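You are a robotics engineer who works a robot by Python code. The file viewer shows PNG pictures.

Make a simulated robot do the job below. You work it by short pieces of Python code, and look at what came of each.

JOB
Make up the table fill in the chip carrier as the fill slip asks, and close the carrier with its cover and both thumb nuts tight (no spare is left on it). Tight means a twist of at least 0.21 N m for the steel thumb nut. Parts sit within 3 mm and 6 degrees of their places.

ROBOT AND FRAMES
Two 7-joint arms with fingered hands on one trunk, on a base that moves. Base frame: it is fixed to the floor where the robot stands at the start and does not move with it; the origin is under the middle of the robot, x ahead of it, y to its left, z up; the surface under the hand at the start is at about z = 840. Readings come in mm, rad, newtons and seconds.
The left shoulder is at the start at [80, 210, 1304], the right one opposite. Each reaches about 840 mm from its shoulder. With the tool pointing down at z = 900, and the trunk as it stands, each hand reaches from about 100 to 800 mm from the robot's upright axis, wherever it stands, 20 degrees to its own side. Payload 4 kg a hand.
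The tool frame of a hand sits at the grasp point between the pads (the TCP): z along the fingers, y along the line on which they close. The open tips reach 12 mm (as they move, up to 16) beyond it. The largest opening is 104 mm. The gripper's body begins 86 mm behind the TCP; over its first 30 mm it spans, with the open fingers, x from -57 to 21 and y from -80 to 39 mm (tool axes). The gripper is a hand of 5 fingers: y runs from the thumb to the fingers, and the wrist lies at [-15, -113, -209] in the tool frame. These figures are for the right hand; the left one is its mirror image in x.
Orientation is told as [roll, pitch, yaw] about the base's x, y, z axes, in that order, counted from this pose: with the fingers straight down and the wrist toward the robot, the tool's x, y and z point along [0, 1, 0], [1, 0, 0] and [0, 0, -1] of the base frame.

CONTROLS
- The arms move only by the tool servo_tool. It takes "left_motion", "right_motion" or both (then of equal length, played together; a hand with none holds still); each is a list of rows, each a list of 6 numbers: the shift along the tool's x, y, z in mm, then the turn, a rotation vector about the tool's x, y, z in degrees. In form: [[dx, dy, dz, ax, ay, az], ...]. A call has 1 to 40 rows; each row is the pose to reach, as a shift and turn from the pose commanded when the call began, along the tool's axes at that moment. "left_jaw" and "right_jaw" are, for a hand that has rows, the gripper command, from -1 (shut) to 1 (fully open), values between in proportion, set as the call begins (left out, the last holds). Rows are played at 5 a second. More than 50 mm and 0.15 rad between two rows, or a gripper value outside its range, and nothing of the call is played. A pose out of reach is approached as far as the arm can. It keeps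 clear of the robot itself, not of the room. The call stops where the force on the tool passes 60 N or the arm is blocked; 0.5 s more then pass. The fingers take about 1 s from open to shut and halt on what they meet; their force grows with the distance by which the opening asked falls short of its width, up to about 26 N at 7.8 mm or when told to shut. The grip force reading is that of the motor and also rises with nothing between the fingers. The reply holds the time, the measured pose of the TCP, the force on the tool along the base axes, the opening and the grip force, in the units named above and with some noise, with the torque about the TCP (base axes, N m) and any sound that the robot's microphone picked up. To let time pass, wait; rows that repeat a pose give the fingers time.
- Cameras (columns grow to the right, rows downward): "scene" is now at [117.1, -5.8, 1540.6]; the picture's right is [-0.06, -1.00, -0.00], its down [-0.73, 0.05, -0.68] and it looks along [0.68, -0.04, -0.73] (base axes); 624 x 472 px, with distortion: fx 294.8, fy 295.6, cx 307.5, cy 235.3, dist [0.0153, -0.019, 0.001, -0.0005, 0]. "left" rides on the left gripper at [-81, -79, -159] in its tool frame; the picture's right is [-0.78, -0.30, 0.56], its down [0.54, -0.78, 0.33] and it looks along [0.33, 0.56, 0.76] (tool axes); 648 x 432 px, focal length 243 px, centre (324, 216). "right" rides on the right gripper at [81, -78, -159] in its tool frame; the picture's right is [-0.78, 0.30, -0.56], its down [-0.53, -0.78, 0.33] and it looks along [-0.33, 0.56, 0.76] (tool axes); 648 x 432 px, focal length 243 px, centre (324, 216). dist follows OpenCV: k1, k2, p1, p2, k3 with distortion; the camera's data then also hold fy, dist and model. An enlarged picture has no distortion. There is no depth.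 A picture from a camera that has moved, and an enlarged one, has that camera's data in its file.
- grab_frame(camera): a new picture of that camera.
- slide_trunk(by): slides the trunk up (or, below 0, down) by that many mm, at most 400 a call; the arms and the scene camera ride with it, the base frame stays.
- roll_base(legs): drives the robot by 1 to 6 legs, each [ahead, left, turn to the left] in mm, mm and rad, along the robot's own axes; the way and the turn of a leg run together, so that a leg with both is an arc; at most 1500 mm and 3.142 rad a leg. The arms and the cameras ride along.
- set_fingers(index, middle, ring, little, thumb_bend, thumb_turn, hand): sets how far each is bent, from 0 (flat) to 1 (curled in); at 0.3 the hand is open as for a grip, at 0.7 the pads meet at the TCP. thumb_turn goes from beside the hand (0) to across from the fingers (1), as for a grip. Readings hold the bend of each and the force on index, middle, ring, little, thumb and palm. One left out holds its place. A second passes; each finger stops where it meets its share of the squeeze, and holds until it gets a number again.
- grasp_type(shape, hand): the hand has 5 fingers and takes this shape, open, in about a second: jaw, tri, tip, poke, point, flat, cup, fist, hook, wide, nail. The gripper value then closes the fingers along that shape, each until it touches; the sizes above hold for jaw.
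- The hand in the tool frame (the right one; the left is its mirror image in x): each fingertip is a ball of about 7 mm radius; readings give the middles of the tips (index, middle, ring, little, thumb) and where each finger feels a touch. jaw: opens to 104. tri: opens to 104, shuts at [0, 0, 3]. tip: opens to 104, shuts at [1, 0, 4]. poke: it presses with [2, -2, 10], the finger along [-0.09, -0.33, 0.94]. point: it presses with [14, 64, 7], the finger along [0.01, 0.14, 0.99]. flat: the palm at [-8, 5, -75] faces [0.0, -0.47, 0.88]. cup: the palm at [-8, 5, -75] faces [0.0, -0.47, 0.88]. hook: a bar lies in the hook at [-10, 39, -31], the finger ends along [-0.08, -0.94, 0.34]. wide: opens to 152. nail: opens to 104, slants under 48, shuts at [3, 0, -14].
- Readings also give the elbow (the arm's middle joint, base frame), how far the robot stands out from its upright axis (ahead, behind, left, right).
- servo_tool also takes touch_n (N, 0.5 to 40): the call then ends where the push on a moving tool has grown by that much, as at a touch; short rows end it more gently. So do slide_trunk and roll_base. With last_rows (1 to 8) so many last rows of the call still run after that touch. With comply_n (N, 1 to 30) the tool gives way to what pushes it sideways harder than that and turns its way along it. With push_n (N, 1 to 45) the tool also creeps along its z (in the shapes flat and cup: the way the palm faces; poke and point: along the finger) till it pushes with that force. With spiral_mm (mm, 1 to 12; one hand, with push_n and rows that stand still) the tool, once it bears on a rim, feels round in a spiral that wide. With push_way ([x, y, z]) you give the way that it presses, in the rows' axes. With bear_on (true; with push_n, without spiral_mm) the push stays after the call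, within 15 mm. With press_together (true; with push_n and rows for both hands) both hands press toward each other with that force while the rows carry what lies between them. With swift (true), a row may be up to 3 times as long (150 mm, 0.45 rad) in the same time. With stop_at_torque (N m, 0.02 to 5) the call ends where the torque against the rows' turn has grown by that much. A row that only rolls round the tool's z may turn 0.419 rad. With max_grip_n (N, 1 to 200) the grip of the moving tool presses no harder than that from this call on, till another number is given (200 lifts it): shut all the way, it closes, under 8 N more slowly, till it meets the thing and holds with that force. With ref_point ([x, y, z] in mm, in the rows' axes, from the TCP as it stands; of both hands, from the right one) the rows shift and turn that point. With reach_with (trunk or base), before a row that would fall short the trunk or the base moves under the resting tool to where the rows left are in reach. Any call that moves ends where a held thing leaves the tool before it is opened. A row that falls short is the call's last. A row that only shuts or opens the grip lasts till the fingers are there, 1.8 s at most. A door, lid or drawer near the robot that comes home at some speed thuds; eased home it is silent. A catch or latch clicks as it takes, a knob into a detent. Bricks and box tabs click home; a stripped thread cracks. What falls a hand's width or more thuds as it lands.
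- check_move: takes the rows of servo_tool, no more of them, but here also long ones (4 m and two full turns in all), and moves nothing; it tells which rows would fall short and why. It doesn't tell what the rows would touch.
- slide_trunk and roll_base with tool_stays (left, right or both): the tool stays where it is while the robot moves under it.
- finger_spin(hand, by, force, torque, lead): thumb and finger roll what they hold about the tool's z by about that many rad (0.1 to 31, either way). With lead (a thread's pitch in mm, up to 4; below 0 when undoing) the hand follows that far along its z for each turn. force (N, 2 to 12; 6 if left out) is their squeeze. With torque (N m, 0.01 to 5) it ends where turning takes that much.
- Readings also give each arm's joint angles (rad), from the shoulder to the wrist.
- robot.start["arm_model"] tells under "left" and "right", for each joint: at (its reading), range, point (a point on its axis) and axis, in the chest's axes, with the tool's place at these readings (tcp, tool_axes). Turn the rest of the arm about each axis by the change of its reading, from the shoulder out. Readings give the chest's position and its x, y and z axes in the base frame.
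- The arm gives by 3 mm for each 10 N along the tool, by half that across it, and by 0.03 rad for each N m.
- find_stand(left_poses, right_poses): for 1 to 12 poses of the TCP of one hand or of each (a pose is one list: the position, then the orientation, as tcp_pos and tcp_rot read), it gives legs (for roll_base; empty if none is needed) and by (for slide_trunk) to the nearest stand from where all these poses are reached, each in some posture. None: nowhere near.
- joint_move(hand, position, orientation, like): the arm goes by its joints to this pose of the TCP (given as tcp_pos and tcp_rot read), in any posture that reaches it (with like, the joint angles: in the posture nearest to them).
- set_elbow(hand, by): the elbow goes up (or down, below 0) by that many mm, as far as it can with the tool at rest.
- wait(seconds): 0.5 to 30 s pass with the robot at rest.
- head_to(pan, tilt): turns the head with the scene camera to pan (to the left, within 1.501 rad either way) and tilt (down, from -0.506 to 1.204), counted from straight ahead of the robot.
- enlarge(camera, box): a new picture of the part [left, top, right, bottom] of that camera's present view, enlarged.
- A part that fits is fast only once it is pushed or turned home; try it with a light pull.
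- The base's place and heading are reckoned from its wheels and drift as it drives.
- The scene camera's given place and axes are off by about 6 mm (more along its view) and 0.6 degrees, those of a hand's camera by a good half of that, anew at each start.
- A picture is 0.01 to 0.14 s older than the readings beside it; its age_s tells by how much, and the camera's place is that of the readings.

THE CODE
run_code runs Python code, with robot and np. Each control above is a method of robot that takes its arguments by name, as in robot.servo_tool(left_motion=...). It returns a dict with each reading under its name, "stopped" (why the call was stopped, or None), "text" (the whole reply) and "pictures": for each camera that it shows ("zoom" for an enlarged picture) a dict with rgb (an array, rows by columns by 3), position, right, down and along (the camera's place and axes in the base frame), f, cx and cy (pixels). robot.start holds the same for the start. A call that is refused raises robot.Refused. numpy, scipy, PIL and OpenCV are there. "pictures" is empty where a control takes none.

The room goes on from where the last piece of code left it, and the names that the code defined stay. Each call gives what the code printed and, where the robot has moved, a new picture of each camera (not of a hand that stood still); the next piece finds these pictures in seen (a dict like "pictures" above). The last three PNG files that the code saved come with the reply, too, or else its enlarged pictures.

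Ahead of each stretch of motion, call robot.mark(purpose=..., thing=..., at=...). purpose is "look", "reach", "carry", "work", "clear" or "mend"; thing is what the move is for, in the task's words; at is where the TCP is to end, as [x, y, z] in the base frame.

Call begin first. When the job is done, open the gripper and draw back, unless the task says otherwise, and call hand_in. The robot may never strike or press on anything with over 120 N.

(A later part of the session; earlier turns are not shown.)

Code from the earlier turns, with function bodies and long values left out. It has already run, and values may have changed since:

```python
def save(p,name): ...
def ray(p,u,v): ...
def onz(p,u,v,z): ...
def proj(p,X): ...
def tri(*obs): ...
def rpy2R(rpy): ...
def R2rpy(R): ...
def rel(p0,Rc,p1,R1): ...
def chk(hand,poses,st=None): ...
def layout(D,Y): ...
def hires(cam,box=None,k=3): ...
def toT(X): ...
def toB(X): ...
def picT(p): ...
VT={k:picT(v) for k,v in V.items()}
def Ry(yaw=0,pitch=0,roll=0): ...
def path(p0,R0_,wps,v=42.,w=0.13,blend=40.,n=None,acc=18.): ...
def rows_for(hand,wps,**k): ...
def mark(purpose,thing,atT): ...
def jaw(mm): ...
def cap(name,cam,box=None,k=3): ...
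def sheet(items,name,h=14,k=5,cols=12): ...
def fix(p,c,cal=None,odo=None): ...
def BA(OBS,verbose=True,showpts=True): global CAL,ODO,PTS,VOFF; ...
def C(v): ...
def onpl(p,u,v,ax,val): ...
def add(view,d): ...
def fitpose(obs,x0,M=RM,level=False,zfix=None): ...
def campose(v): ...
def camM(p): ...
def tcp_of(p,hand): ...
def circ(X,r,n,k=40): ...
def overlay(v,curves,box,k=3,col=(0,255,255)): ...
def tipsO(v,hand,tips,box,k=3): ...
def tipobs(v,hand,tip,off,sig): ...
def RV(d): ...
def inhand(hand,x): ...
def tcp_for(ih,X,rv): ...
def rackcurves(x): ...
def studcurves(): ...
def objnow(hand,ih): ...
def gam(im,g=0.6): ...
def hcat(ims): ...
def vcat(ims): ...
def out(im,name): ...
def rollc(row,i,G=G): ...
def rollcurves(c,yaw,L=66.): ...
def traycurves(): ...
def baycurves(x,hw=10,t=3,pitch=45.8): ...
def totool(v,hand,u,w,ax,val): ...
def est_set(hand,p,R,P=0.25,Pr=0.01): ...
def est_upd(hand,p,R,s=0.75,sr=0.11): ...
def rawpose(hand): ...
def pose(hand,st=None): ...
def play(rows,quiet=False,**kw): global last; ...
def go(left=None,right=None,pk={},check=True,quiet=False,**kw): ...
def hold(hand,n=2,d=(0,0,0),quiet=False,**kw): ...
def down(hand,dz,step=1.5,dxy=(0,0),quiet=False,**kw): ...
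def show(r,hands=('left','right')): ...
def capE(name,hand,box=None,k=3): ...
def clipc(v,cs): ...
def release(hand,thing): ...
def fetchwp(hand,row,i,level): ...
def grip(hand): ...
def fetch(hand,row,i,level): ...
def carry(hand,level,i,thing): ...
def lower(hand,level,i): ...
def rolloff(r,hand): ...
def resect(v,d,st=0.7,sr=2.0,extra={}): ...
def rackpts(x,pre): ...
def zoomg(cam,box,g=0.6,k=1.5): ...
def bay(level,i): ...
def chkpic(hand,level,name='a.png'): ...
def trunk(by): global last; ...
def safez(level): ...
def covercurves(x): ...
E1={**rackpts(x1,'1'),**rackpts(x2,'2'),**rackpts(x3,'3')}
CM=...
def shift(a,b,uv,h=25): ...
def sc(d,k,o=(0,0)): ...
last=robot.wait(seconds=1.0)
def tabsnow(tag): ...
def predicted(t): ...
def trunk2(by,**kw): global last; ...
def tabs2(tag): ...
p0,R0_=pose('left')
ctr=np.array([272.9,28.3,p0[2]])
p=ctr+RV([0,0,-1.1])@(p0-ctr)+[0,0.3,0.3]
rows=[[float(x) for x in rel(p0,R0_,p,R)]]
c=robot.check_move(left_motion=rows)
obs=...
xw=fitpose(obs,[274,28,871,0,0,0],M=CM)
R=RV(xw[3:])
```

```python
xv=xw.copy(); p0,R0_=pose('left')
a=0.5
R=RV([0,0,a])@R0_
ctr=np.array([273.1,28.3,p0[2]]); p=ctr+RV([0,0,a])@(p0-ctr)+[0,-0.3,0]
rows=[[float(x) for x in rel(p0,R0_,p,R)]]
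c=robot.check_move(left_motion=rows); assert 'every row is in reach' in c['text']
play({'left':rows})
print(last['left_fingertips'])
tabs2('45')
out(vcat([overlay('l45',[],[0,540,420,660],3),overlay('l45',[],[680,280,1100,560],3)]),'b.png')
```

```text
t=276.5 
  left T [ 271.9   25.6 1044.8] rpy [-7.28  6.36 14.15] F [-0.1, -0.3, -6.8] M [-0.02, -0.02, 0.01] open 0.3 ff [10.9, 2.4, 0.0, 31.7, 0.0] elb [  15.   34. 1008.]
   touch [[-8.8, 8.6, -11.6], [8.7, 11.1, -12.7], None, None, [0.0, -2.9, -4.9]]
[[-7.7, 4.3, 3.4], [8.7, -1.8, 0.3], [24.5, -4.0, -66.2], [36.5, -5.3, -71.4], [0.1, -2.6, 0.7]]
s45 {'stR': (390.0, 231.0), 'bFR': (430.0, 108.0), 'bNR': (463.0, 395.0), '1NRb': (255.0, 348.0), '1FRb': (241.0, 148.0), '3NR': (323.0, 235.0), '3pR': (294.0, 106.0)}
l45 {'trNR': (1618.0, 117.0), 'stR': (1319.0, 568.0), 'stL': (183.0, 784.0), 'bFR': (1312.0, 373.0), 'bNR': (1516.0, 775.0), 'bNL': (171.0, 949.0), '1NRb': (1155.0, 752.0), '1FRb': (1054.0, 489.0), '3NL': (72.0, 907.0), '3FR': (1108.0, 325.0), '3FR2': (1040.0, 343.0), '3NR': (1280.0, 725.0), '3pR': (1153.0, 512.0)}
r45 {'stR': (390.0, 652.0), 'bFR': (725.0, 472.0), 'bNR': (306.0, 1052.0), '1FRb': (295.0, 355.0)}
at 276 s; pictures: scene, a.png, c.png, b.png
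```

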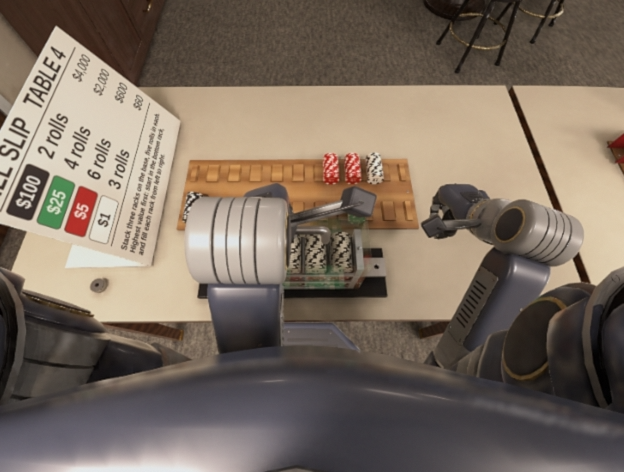

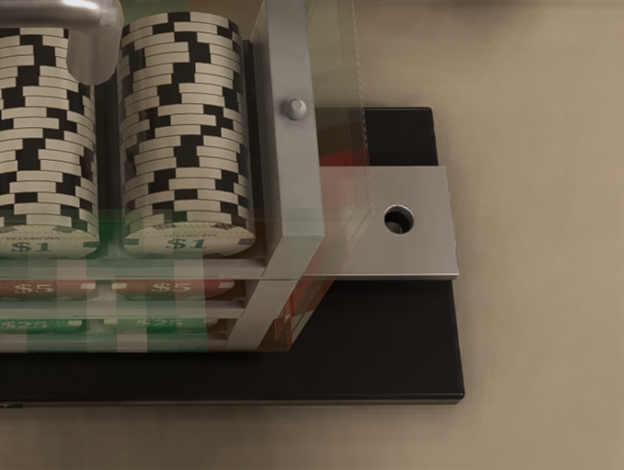

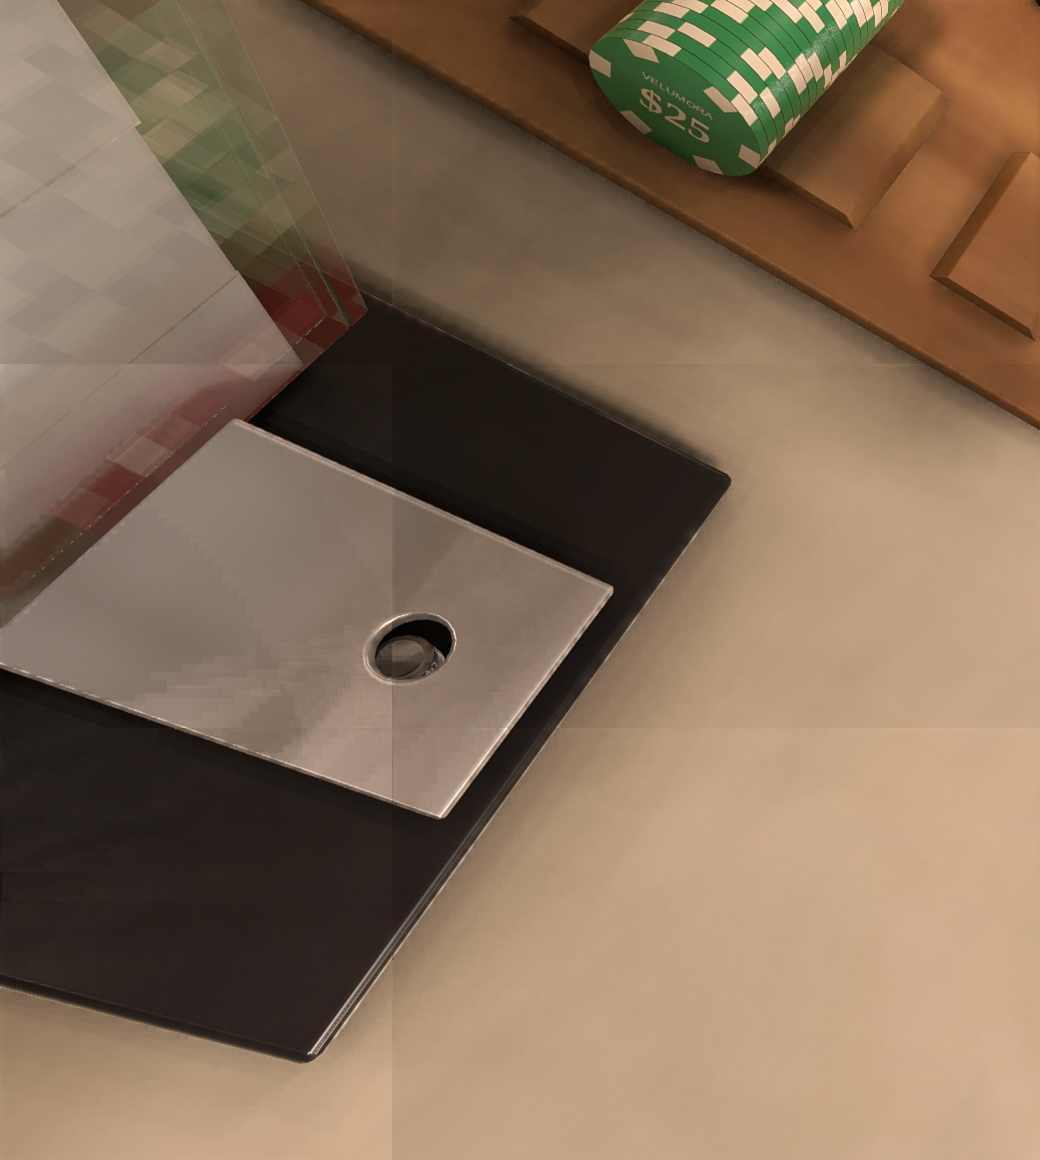

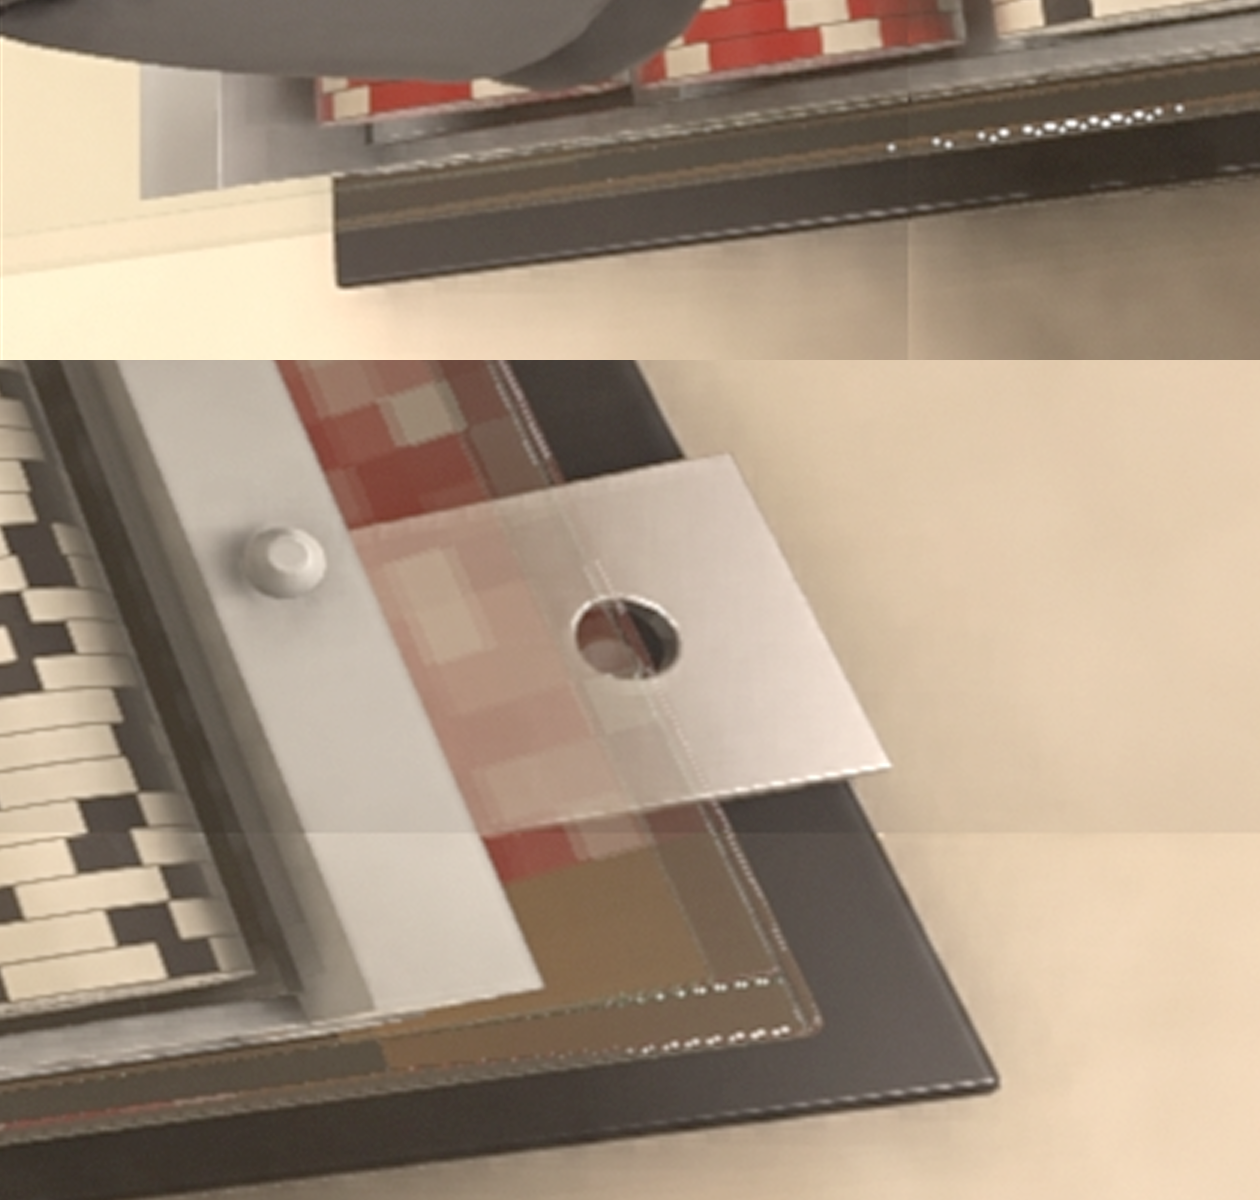

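```python
import time
def holepos(tag):
    q=cap('r'+tag,'right',[70,270,130,310],6); return q['rgb']
ims=[holepos('46a')]
for i in range(3):
    last=robot.wait(seconds=0.5); ims.append(holepos('46a')); show(last,['left']); print(last['left_fingertips'])
print([i.shape for i in ims])
out(vcat([hcat(ims[:2]),hcat(ims[2:])]),'a.png')
```

```text
t=277.0 
  left T [ 272.    25.4 1044. ] rpy [-7.28  6.36 14.15] F [0.9, -0.2, -7.4] M [0.0, 0.06, -0.01] open 0.3 ff [11.0, 2.6, 0.1, 33.1, 0.0] elb [  13.   35. 1005.]
   touch [[-8.5, 8.3, -12.3], [8.6, 11.3, -12.9], None, None, [-0.1, -2.3, -5.2]]
  > left_mean force: [0.32, -0.28, -6.54]
[[-7.7, 4.3, 3.4], [8.7, -1.8, 0.3], [24.5, -4.0, -66.2], [36.5, -5.3, -71.4], [0.1, -2.6, 0.7]]
t=277.5 
  left T [ 272.1   25.4 1044. ] rpy [-7.28  6.36 14.15] F [0.5, -0.1, -6.5] M [0.0, 0.0, 0.0] open 0.3 ff [11.2, 2.8, 0.0, 33.8, 0.0] elb [  13.   35. 1005.]
   touch [[-8.8, 8.3, -12.1], [8.4, 10.9, -12.7], None, None, [-0.4, -1.9, -4.7]]
  > left_mean force: [-0.21, 0.03, -7.05]
[[-7.7, 4.3, 3.4], [8.7, -1.8, 0.3], [24.5, -4.0, -66.2], [36.5, -5.3, -71.4], [0.1, -2.6, 0.7]]
t=278.0 
  left T [ 272.1   25.4 1044. ] rpy [-7.28  6.36 14.15] F [0.1, 0.8, -6.8] M [-0.01, 0.03, 0.0] open 0.3 ff [11.1, 2.8, 0.1, 33.8, 0.0] elb [  13.   35. 1005.]
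   touch [[-8.7, 8.0, -11.9], [8.2, 11.0, -12.4], None, None, [-0.3, -1.7, -4.7]]
  > left_mean force: [0.02, -0.18, -6.98]
[[-7.7, 4.3, 3.4], [8.7, -1.8, 0.3], [24.5, -4.0, -66.2], [36.5, -5.3, -71.4], [0.1, -2.6, 0.7]]
[(432, 648, 3), (432, 648, 3), (432, 648, 3), (432, 648, 3)]
at 278 s; pictures: scene, a.png
```

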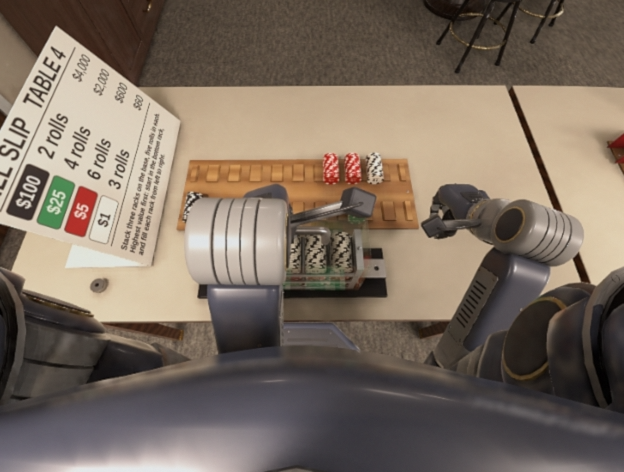

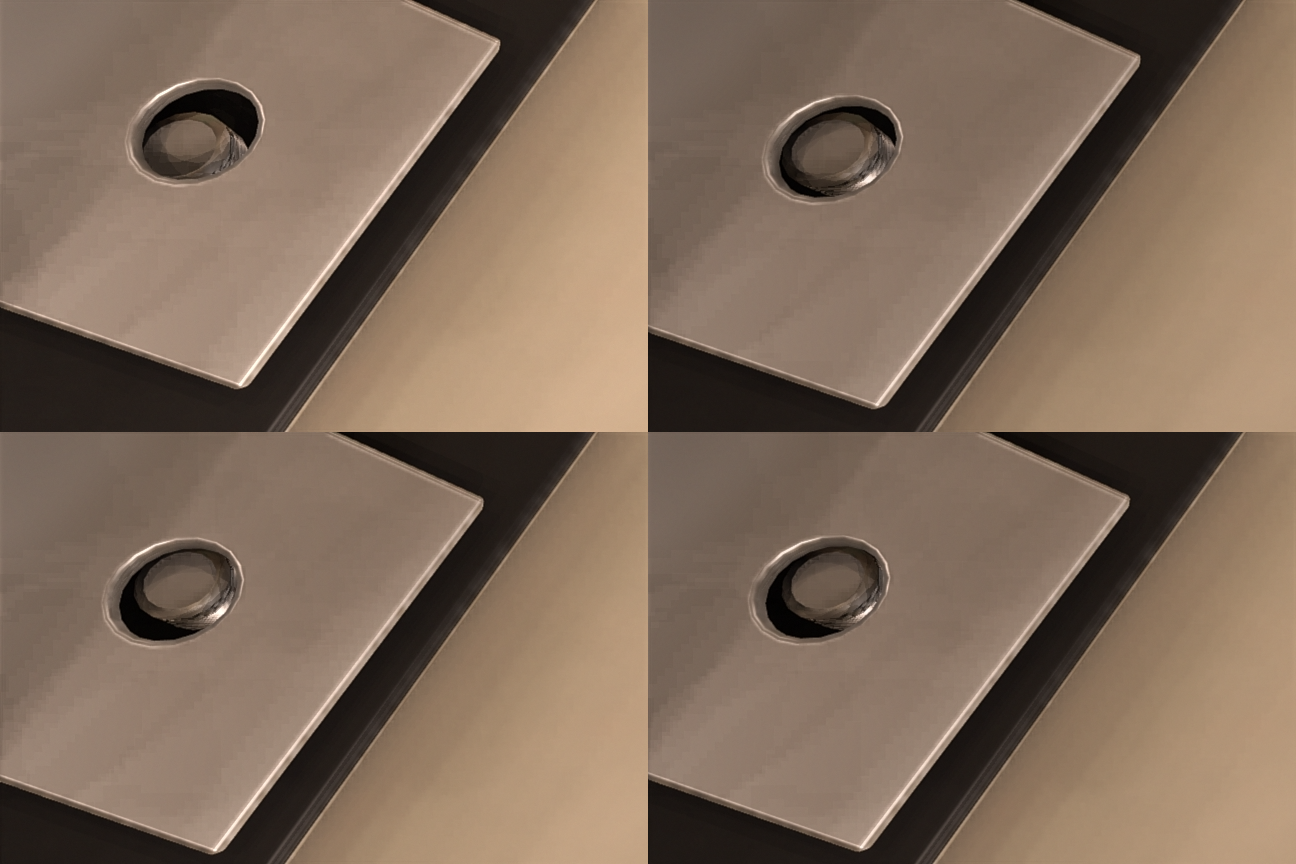

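```python
tabs2('47')
out(overlay('l47',[],[0,100,1100,700],1.5),'b.png')
```

```text
s47 {'stR': (391.0, 232.0), 'bFR': (430.0, 108.0), 'bNR': (463.0, 396.0), '1NRb': (255.0, 349.0), '1FRb': (241.0, 149.0), '3NR': (323.0, 235.0), '3pR': (294.0, 107.0)}
l47 {'trNR': (1618.0, 117.0), 'stR': (1318.0, 567.0), 'stL': (182.0, 784.0), 'bFR': (1312.0, 373.0), 'bNR': (1515.0, 774.0), 'bNL': (170.0, 948.0), '1NRb': (1154.0, 751.0), '1FRb': (1053.0, 489.0), '3NL': (71.0, 906.0), '3FR': (1106.0, 324.0), '3FR2': (1039.0, 342.0), '3NR': (1278.0, 723.0), '3pR': (1152.0, 511.0)}
r47 {'stR': (390.0, 652.0), 'bFR': (725.0, 472.0), 'bNR': (305.0, 1052.0), '1FRb': (295.0, 355.0)}
at 278 s; pictures: a.png, c.png, b.png
```

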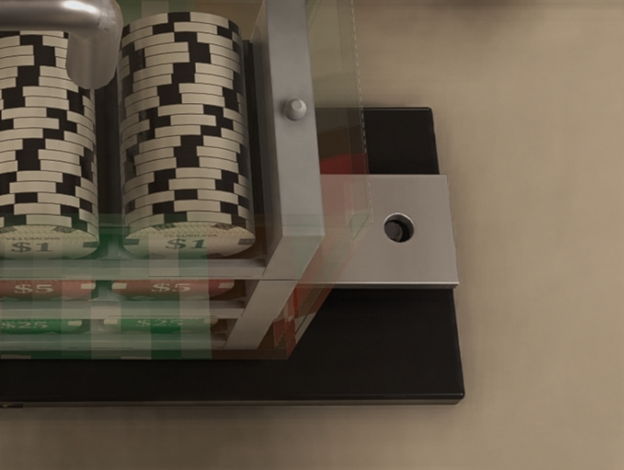

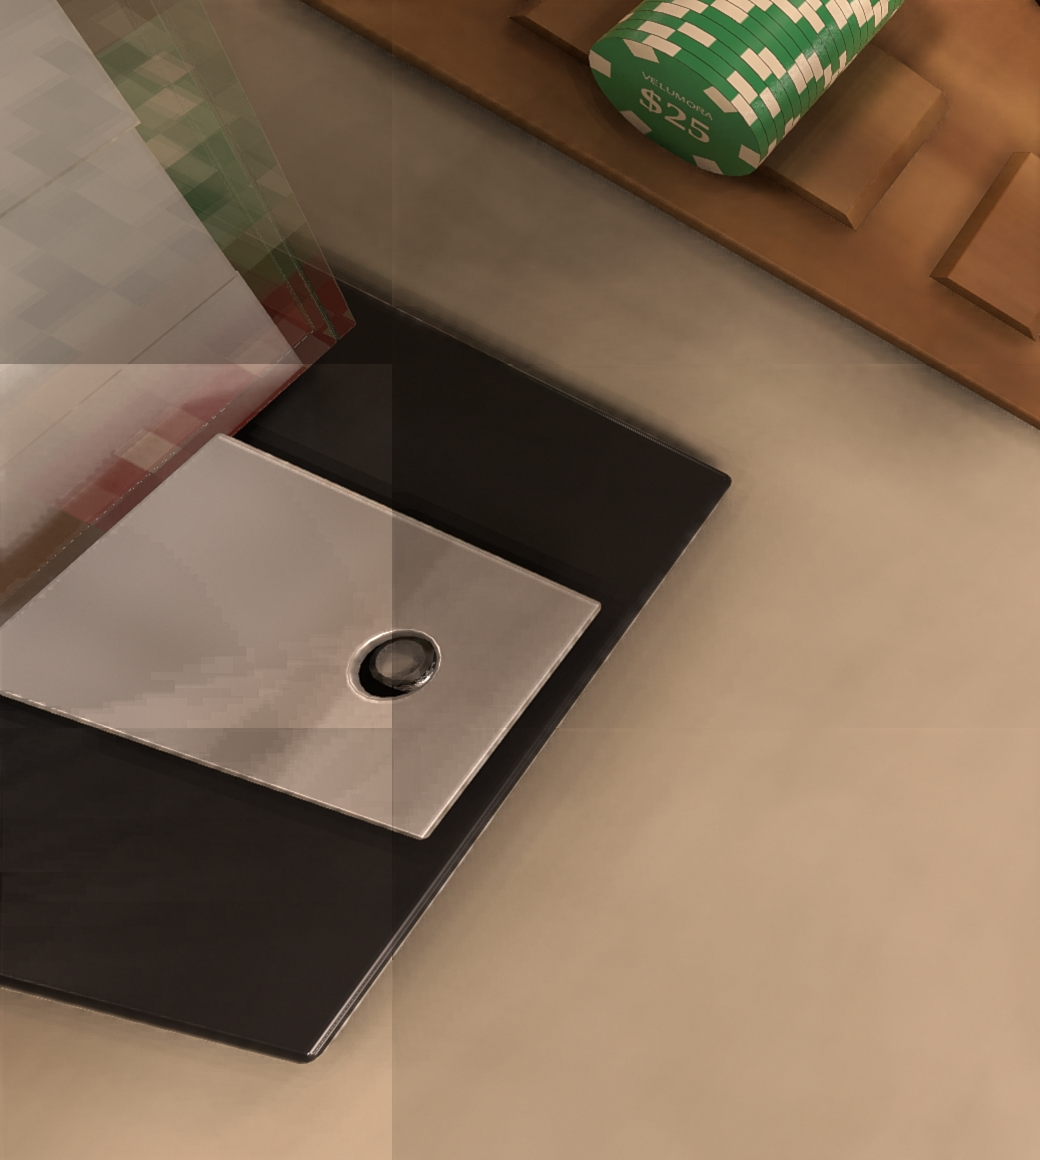

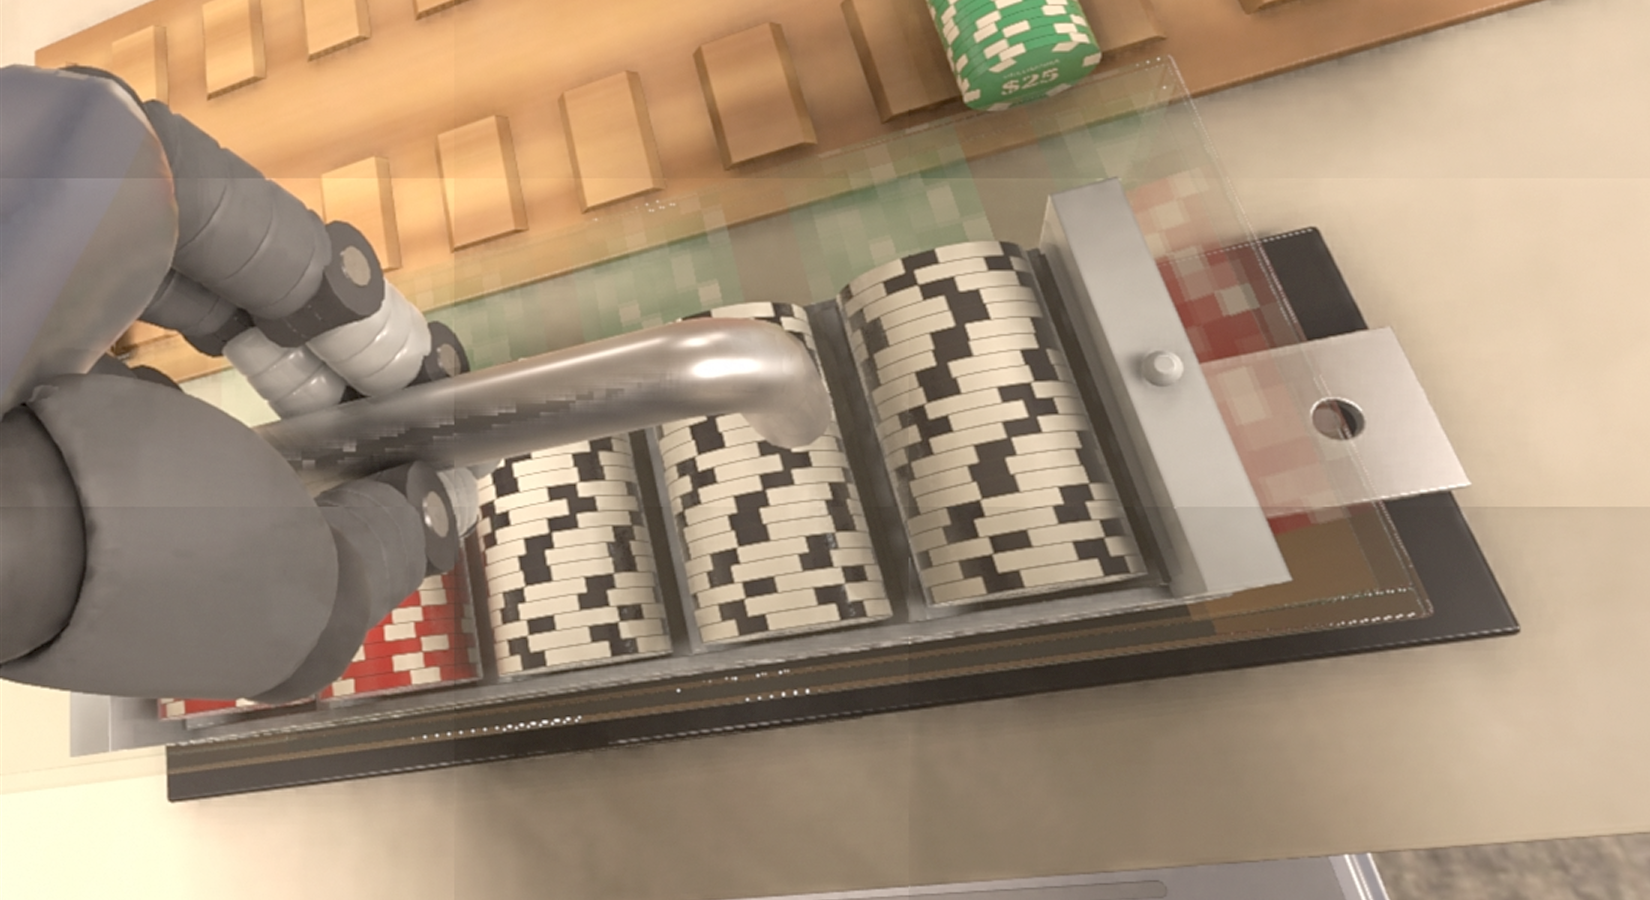

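```python
resect('s47',{'bFR':(431,108),'bNR':(464.5,398),'3NR':(324,236),'3pR':(296,108)},extra=E1)
resect('l47',sc({'bFR':(1316,227),'bNR':(1519,628),'bNL':(169,799),'3FR':(1117,177),'3FR2':(1050,195),'3NR':(1291,581),'3NL':(70,756),'3pR':(1163,366)},1.5,(0,100)),extra=E1)
resect('r47',{'bFR':(731,479),'bNR':(308,1055),'1FRb':(302,364),'stR':(399,659)},extra=E1)
obs={'s47':{'hR':(399,227.5),'RFO':(446,174.5),'RNO':(457,283)},
 'l47':sc({'hR':(1338,418),'RFO':(1390,326),'RNO':(1470,484),'TFR':(1172,55)},1.5,(0,100)),
 'r47':{'hR':(394,665),'RFO':(601,604),'RNO':(426,838),'RFI':(219,433)}}
xw=fitpose(obs,[274,28,871,0,0,0],M=CM)
R=RV(xw[3:]); print('bar',xw[:3]+R@[0,0,187],'hR',xw[:3]+R@CM['hR'],'hL',xw[:3]+R@CM['hL'])
out(vcat([overlay('l47',covercurves(xw),[0,560,420,660],4),overlay('l47',covercurves(xw),[680,440,1100,560],4)]),'a.png')
```

```text
s47 off [-0.11 -0.07  0.16  0.36 -0.41 -0.39] res [ 0.1  1.   0.1 -1.3  0.2  0.4 -0.5 -0.3]
l47 off [-1.77 -0.35  1.44 -1.16  2.64 -4.24] res [ 1.  -0.3  0.9  1.3  0.1 -0.1 -0.3 -0.1 -1.1 -0.1 -1.  -0.9  1.   0.9
 -0.2 -0.3]
r47 off [-0.02 -1.08 -1.02  2.7  -1.01 -0.6 ] res [-2.  -0.5  3.7  1.8  0.9 -1.3 -2.1 -0.3]
   s47 {'hR': (-1.6, 2.2), 'RFO': (1.3, 1.5), 'RNO': (3.1, 1.7)}
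   l47 {'hR': (-1.7, 1.4), 'RFO': (1.2, -0.1), 'RNO': (2.2, 0.1), 'TFR': (0.1, -0.0)}
   r47 {'hR': (-0.8, -3.2), 'RFO': (1.0, -0.9), 'RNO': (-0.2, -1.1), 'RFI': (0.1, 0.6)}
pose [272.98  28.05 871.99   0.15   0.97   0.19] ± [0.38 0.1  0.32 0.12 0.15 0.12]
bar [ 276.14   27.57 1058.97] hR [ 273.65 -146.97  877.23] hL [272.5  203.03 878.15]
at 278 s; pictures: a.png
```

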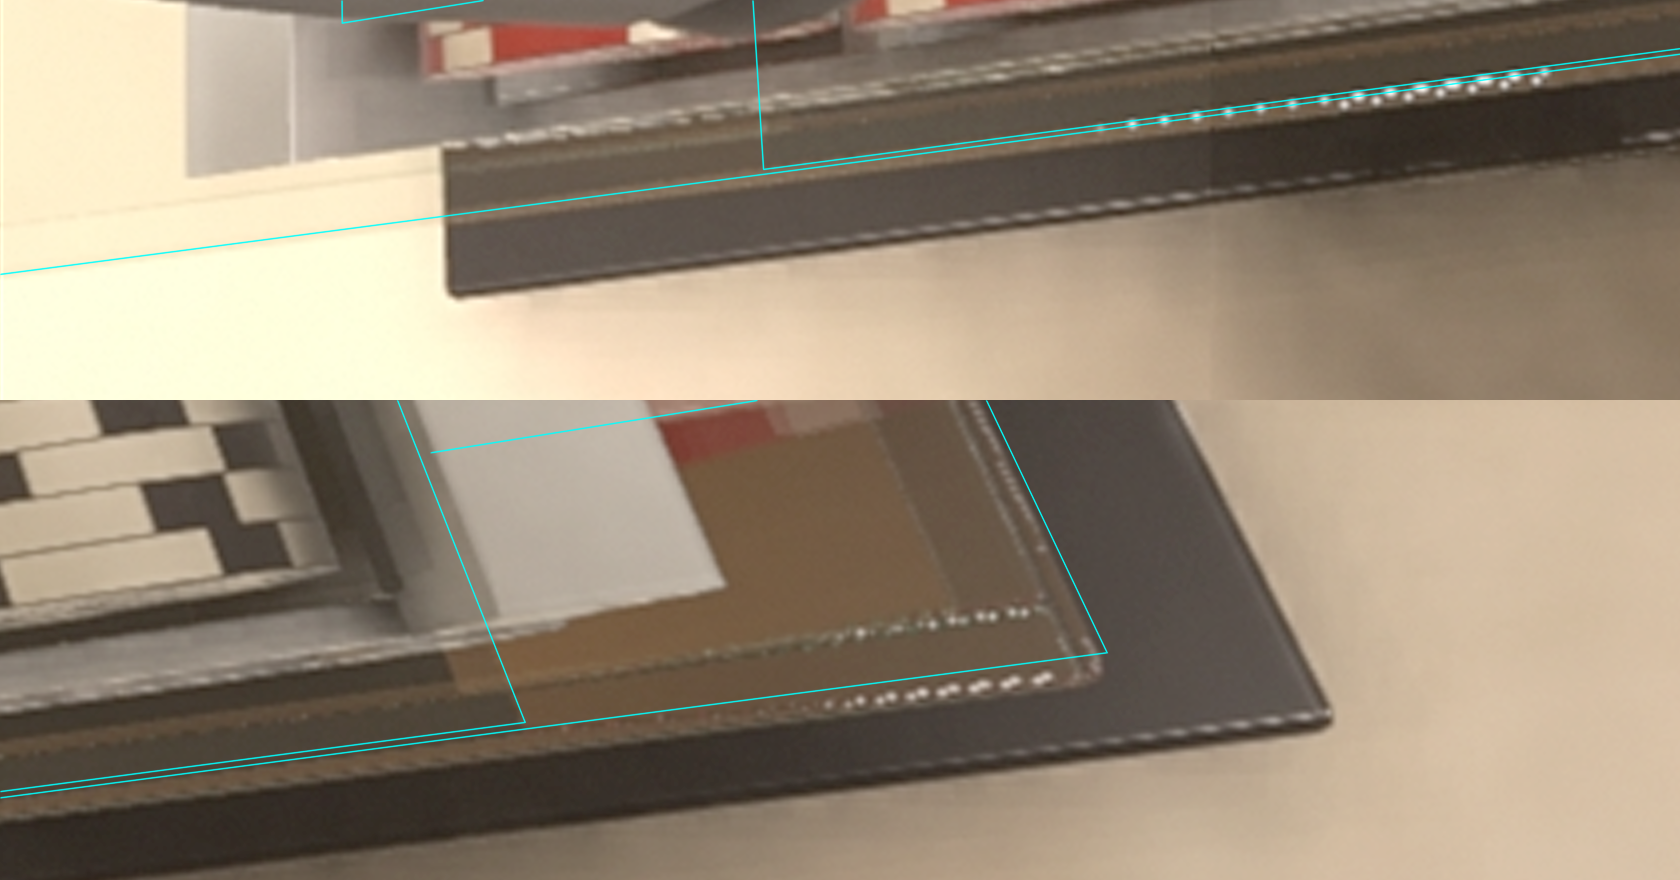

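```python
p0,R0_=pose('left'); a=0.22
R=RV([0,0,a])@R0_
ctr=np.array([273.1,28.3,p0[2]]); p=ctr+RV([0,0,a])@(p0-ctr)+[0,0.2,0]
rows=[[float(x) for x in rel(p0,R0_,p,R)]]
mark('carry','cover',[p[0],p[1],p[2]-20])
play({'left':rows})
trunk2(-22,touch_n=6)
print(last['left_fingertips'],last['text'][-200:])
tabs2('48')
```

```text
t=278.3 
  left T [ 272.1   25.4 1044. ] rpy [-7.28  6.36 14.15] F [-1.1, 0.5, -6.7] M [-0.05, 0.01, 0.01] open 0.3 ff [11.1, 2.6, 0.0, 33.5, 0.1] elb [  13.   35. 1005.]
   touch [[-9.0, 8.3, -12.6], [8.4, 10.8, -12.3], None, None, [0.3, -2.2, -4.4]]
t=279.4 STOP: the force on the tool changed by as much as was asked; the commanded pose is now the measured one
  left T [ 273.4   25.1 1044.1] rpy [-7.16  6.36 14.15] F [0.2, 0.5, -7.5] M [-0.01, 0.04, 0.03] open 0.3 ff [11.3, 2.7, 0.0, 35.4, 0.1] elb [  12.   36. 1006.]
   touch [[-9.8, 7.7, -11.6], [6.9, 11.3, -12.6], None, None, [-0.2, -2.2, -3.4]]
  right T [ 345.  -259.2  938. ] rpy [ 0.11 -0.06  0.06] F [-0.3, 0.1, -0.5] M [-0.02, -0.01, 0.01] open 24.7 ff [9.2, 0.1, 0.0, 9.2, 0.1] elb [  21. -182.  950.]
   touch [[0.1, 14.4, 3.9], None, None, None, [-0.8, -15.2, 2.9]]
[315.5, 28.8, 1242.3] the force on the tool changed by as much as was asked; the commanded pose is now the measured one
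[[-9.3, 4.6, 3.1], [7.6, -0.8, -0.6], [24.5, -4.0, -66.2], [36.5, -5.3, -71.4], [-0.7, -1.9, 0.7]] 0698, -0.0015], [0.0698, 0.9976, 0.0006], [0.0015, -0.0007, 1.0]]
head pan, tilt: [0.0, 1.15]
stopped: the force on the tool changed by as much as was asked; the commanded pose is now the measured one
s48 {'stR': (392.0, 231.0), 'bFR': (431.0, 107.0), 'bNR': (465.0, 395.0), '1NRb': (256.0, 348.0), '1FRb': (242.0, 147.0), '3NR': (324.0, 234.0), '3pR': (296.0, 105.0)}
l48 {'trNR': (1626.0, 117.0), 'stR': (1324.0, 570.0), 'stL': (182.0, 785.0), 'bFR': (1317.0, 374.0), 'bNR': (1522.0, 779.0), 'bNL': (170.0, 950.0), '1NRb': (1158.0, 755.0), '1FRb': (1057.0, 491.0), '3NL': (69.0, 908.0), '3FR': (1111.0, 325.0), '3FR2': (1042.0, 343.0), '3NR': (1284.0, 728.0), '3pR': (1157.0, 514.0)}
r48 {'stR': (390.0, 649.0), 'bFR': (727.0, 468.0), 'bNR': (305.0, 1052.0), '1FRb': (295.0, 350.0)}
at 279 s; pictures: scene, a.png, b.png, c.png
```

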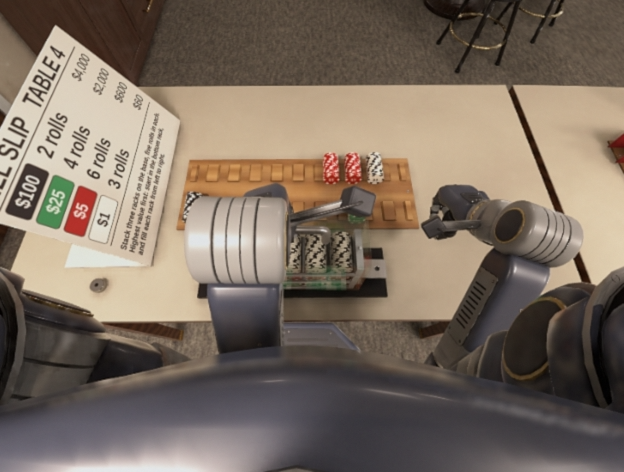

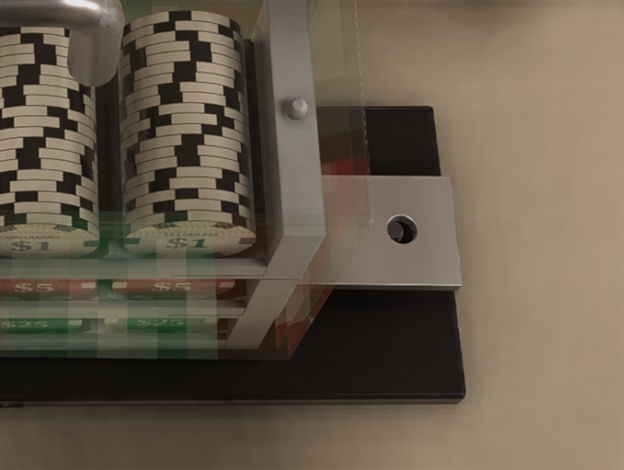

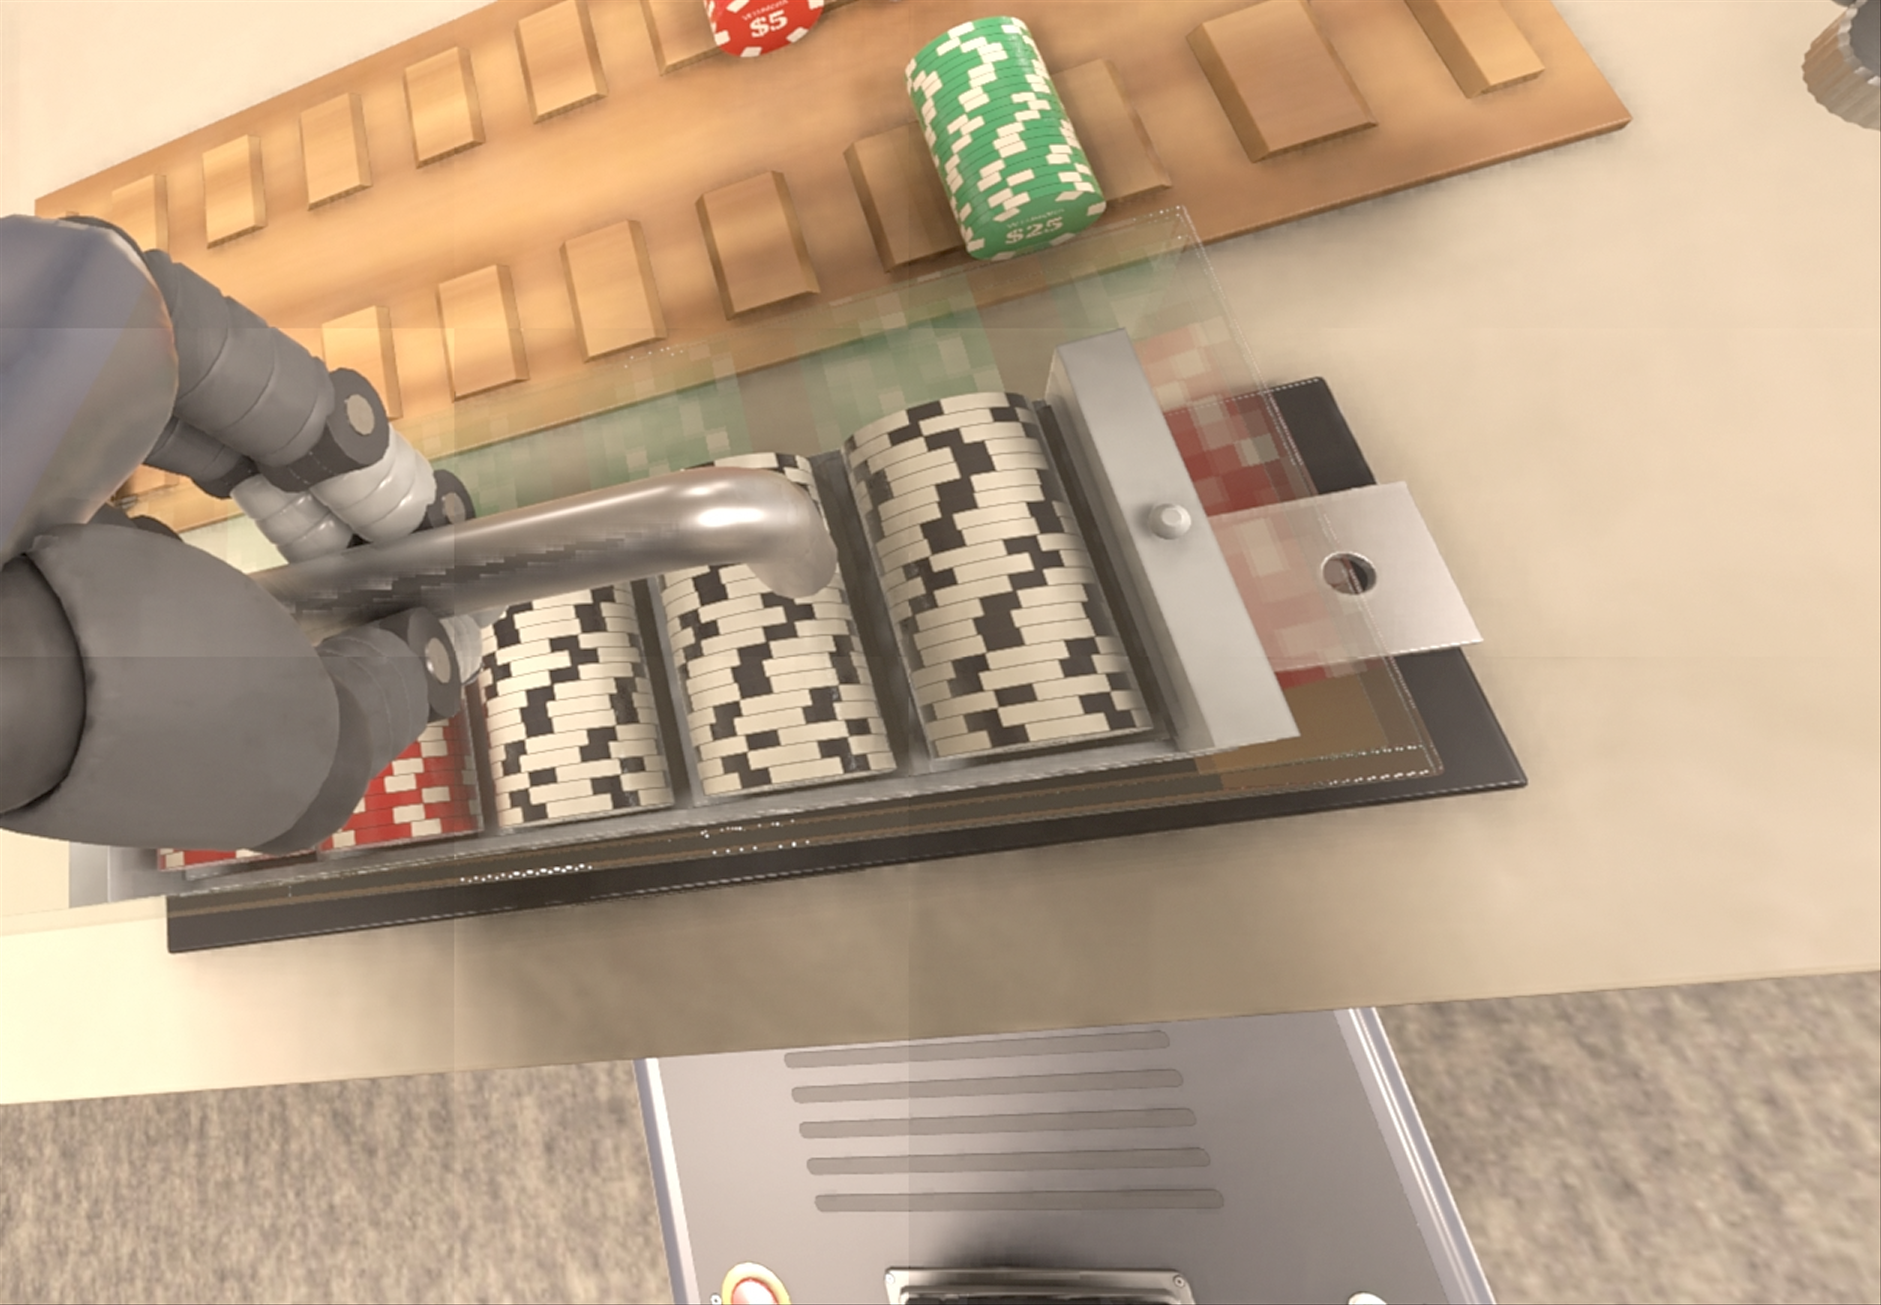

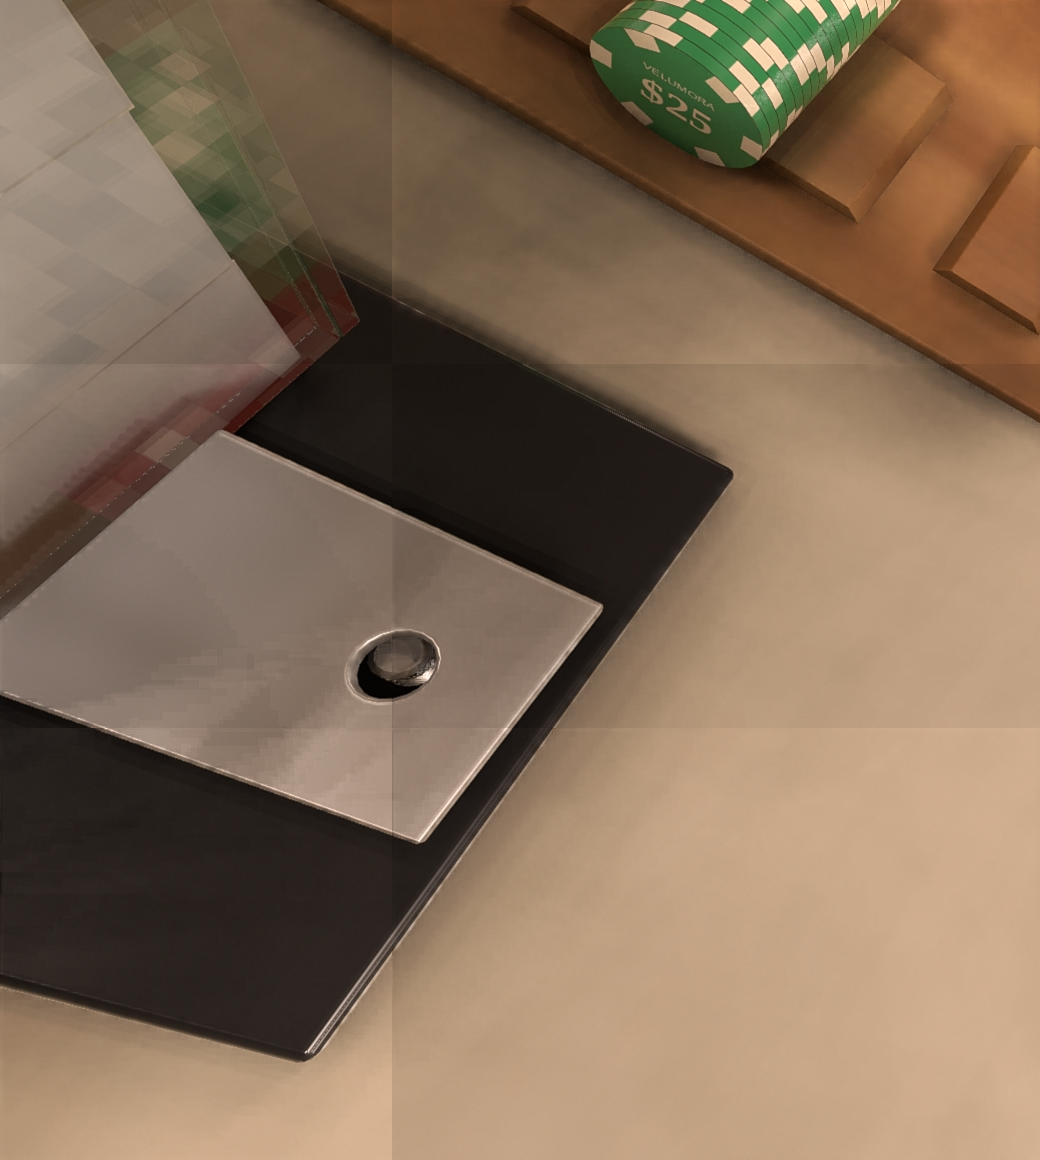

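```python
last=robot.wait(seconds=1.0); show(last,['left']); est_upd('left',*pose('left',last))
tabs2('49')
out(overlay('l49',[],[0,100,1100,700],1.5),'b.png')
print(last['left_joint angles'])
```

```text
t=280.4 
  left T [ 273.3   24.8 1044.5] rpy [-7.28  6.36 14.15] F [-1.4, 0.3, -7.2] M [-0.02, 0.04, 0.02] open 0.3 ff [11.8, 5.4, 0.3, 31.0, 0.1] elb [  12.   36. 1006.]
   touch [[-9.3, 8.4, -11.6], [11.3, 12.5, -14.4], None, None, [-1.6, -1.3, -7.0]]
  > left_mean force: [-0.21, 0.24, -7.0]
s49 {'stR': (392.0, 230.0), 'bFR': (431.0, 106.0), 'bNR': (465.0, 394.0), '1NRb': (256.0, 348.0), '1FRb': (242.0, 147.0), '3NR': (324.0, 234.0), '3pR': (295.0, 105.0)}
l49 {'trNR': (1624.0, 119.0), 'stR': (1322.0, 572.0), 'stL': (181.0, 786.0), 'bFR': (1316.0, 376.0), 'bNR': (1521.0, 780.0), 'bNL': (169.0, 951.0), '1NRb': (1157.0, 756.0), '1FRb': (1056.0, 492.0), '3NL': (69.0, 910.0), '3FR': (1109.0, 327.0), '3FR2': (1041.0, 345.0), '3NR': (1282.0, 730.0), '3pR': (1155.0, 515.0)}
r49 {'stR': (391.0, 648.0), 'bFR': (728.0, 468.0), 'bNR': (306.0, 1051.0), '1FRb': (296.0, 349.0)}
[-1.848, 0.707, 0.878, 2.372, -1.19, -2.012, 0.304]
at 280 s; pictures: scene, a.png, c.png, b.png
```

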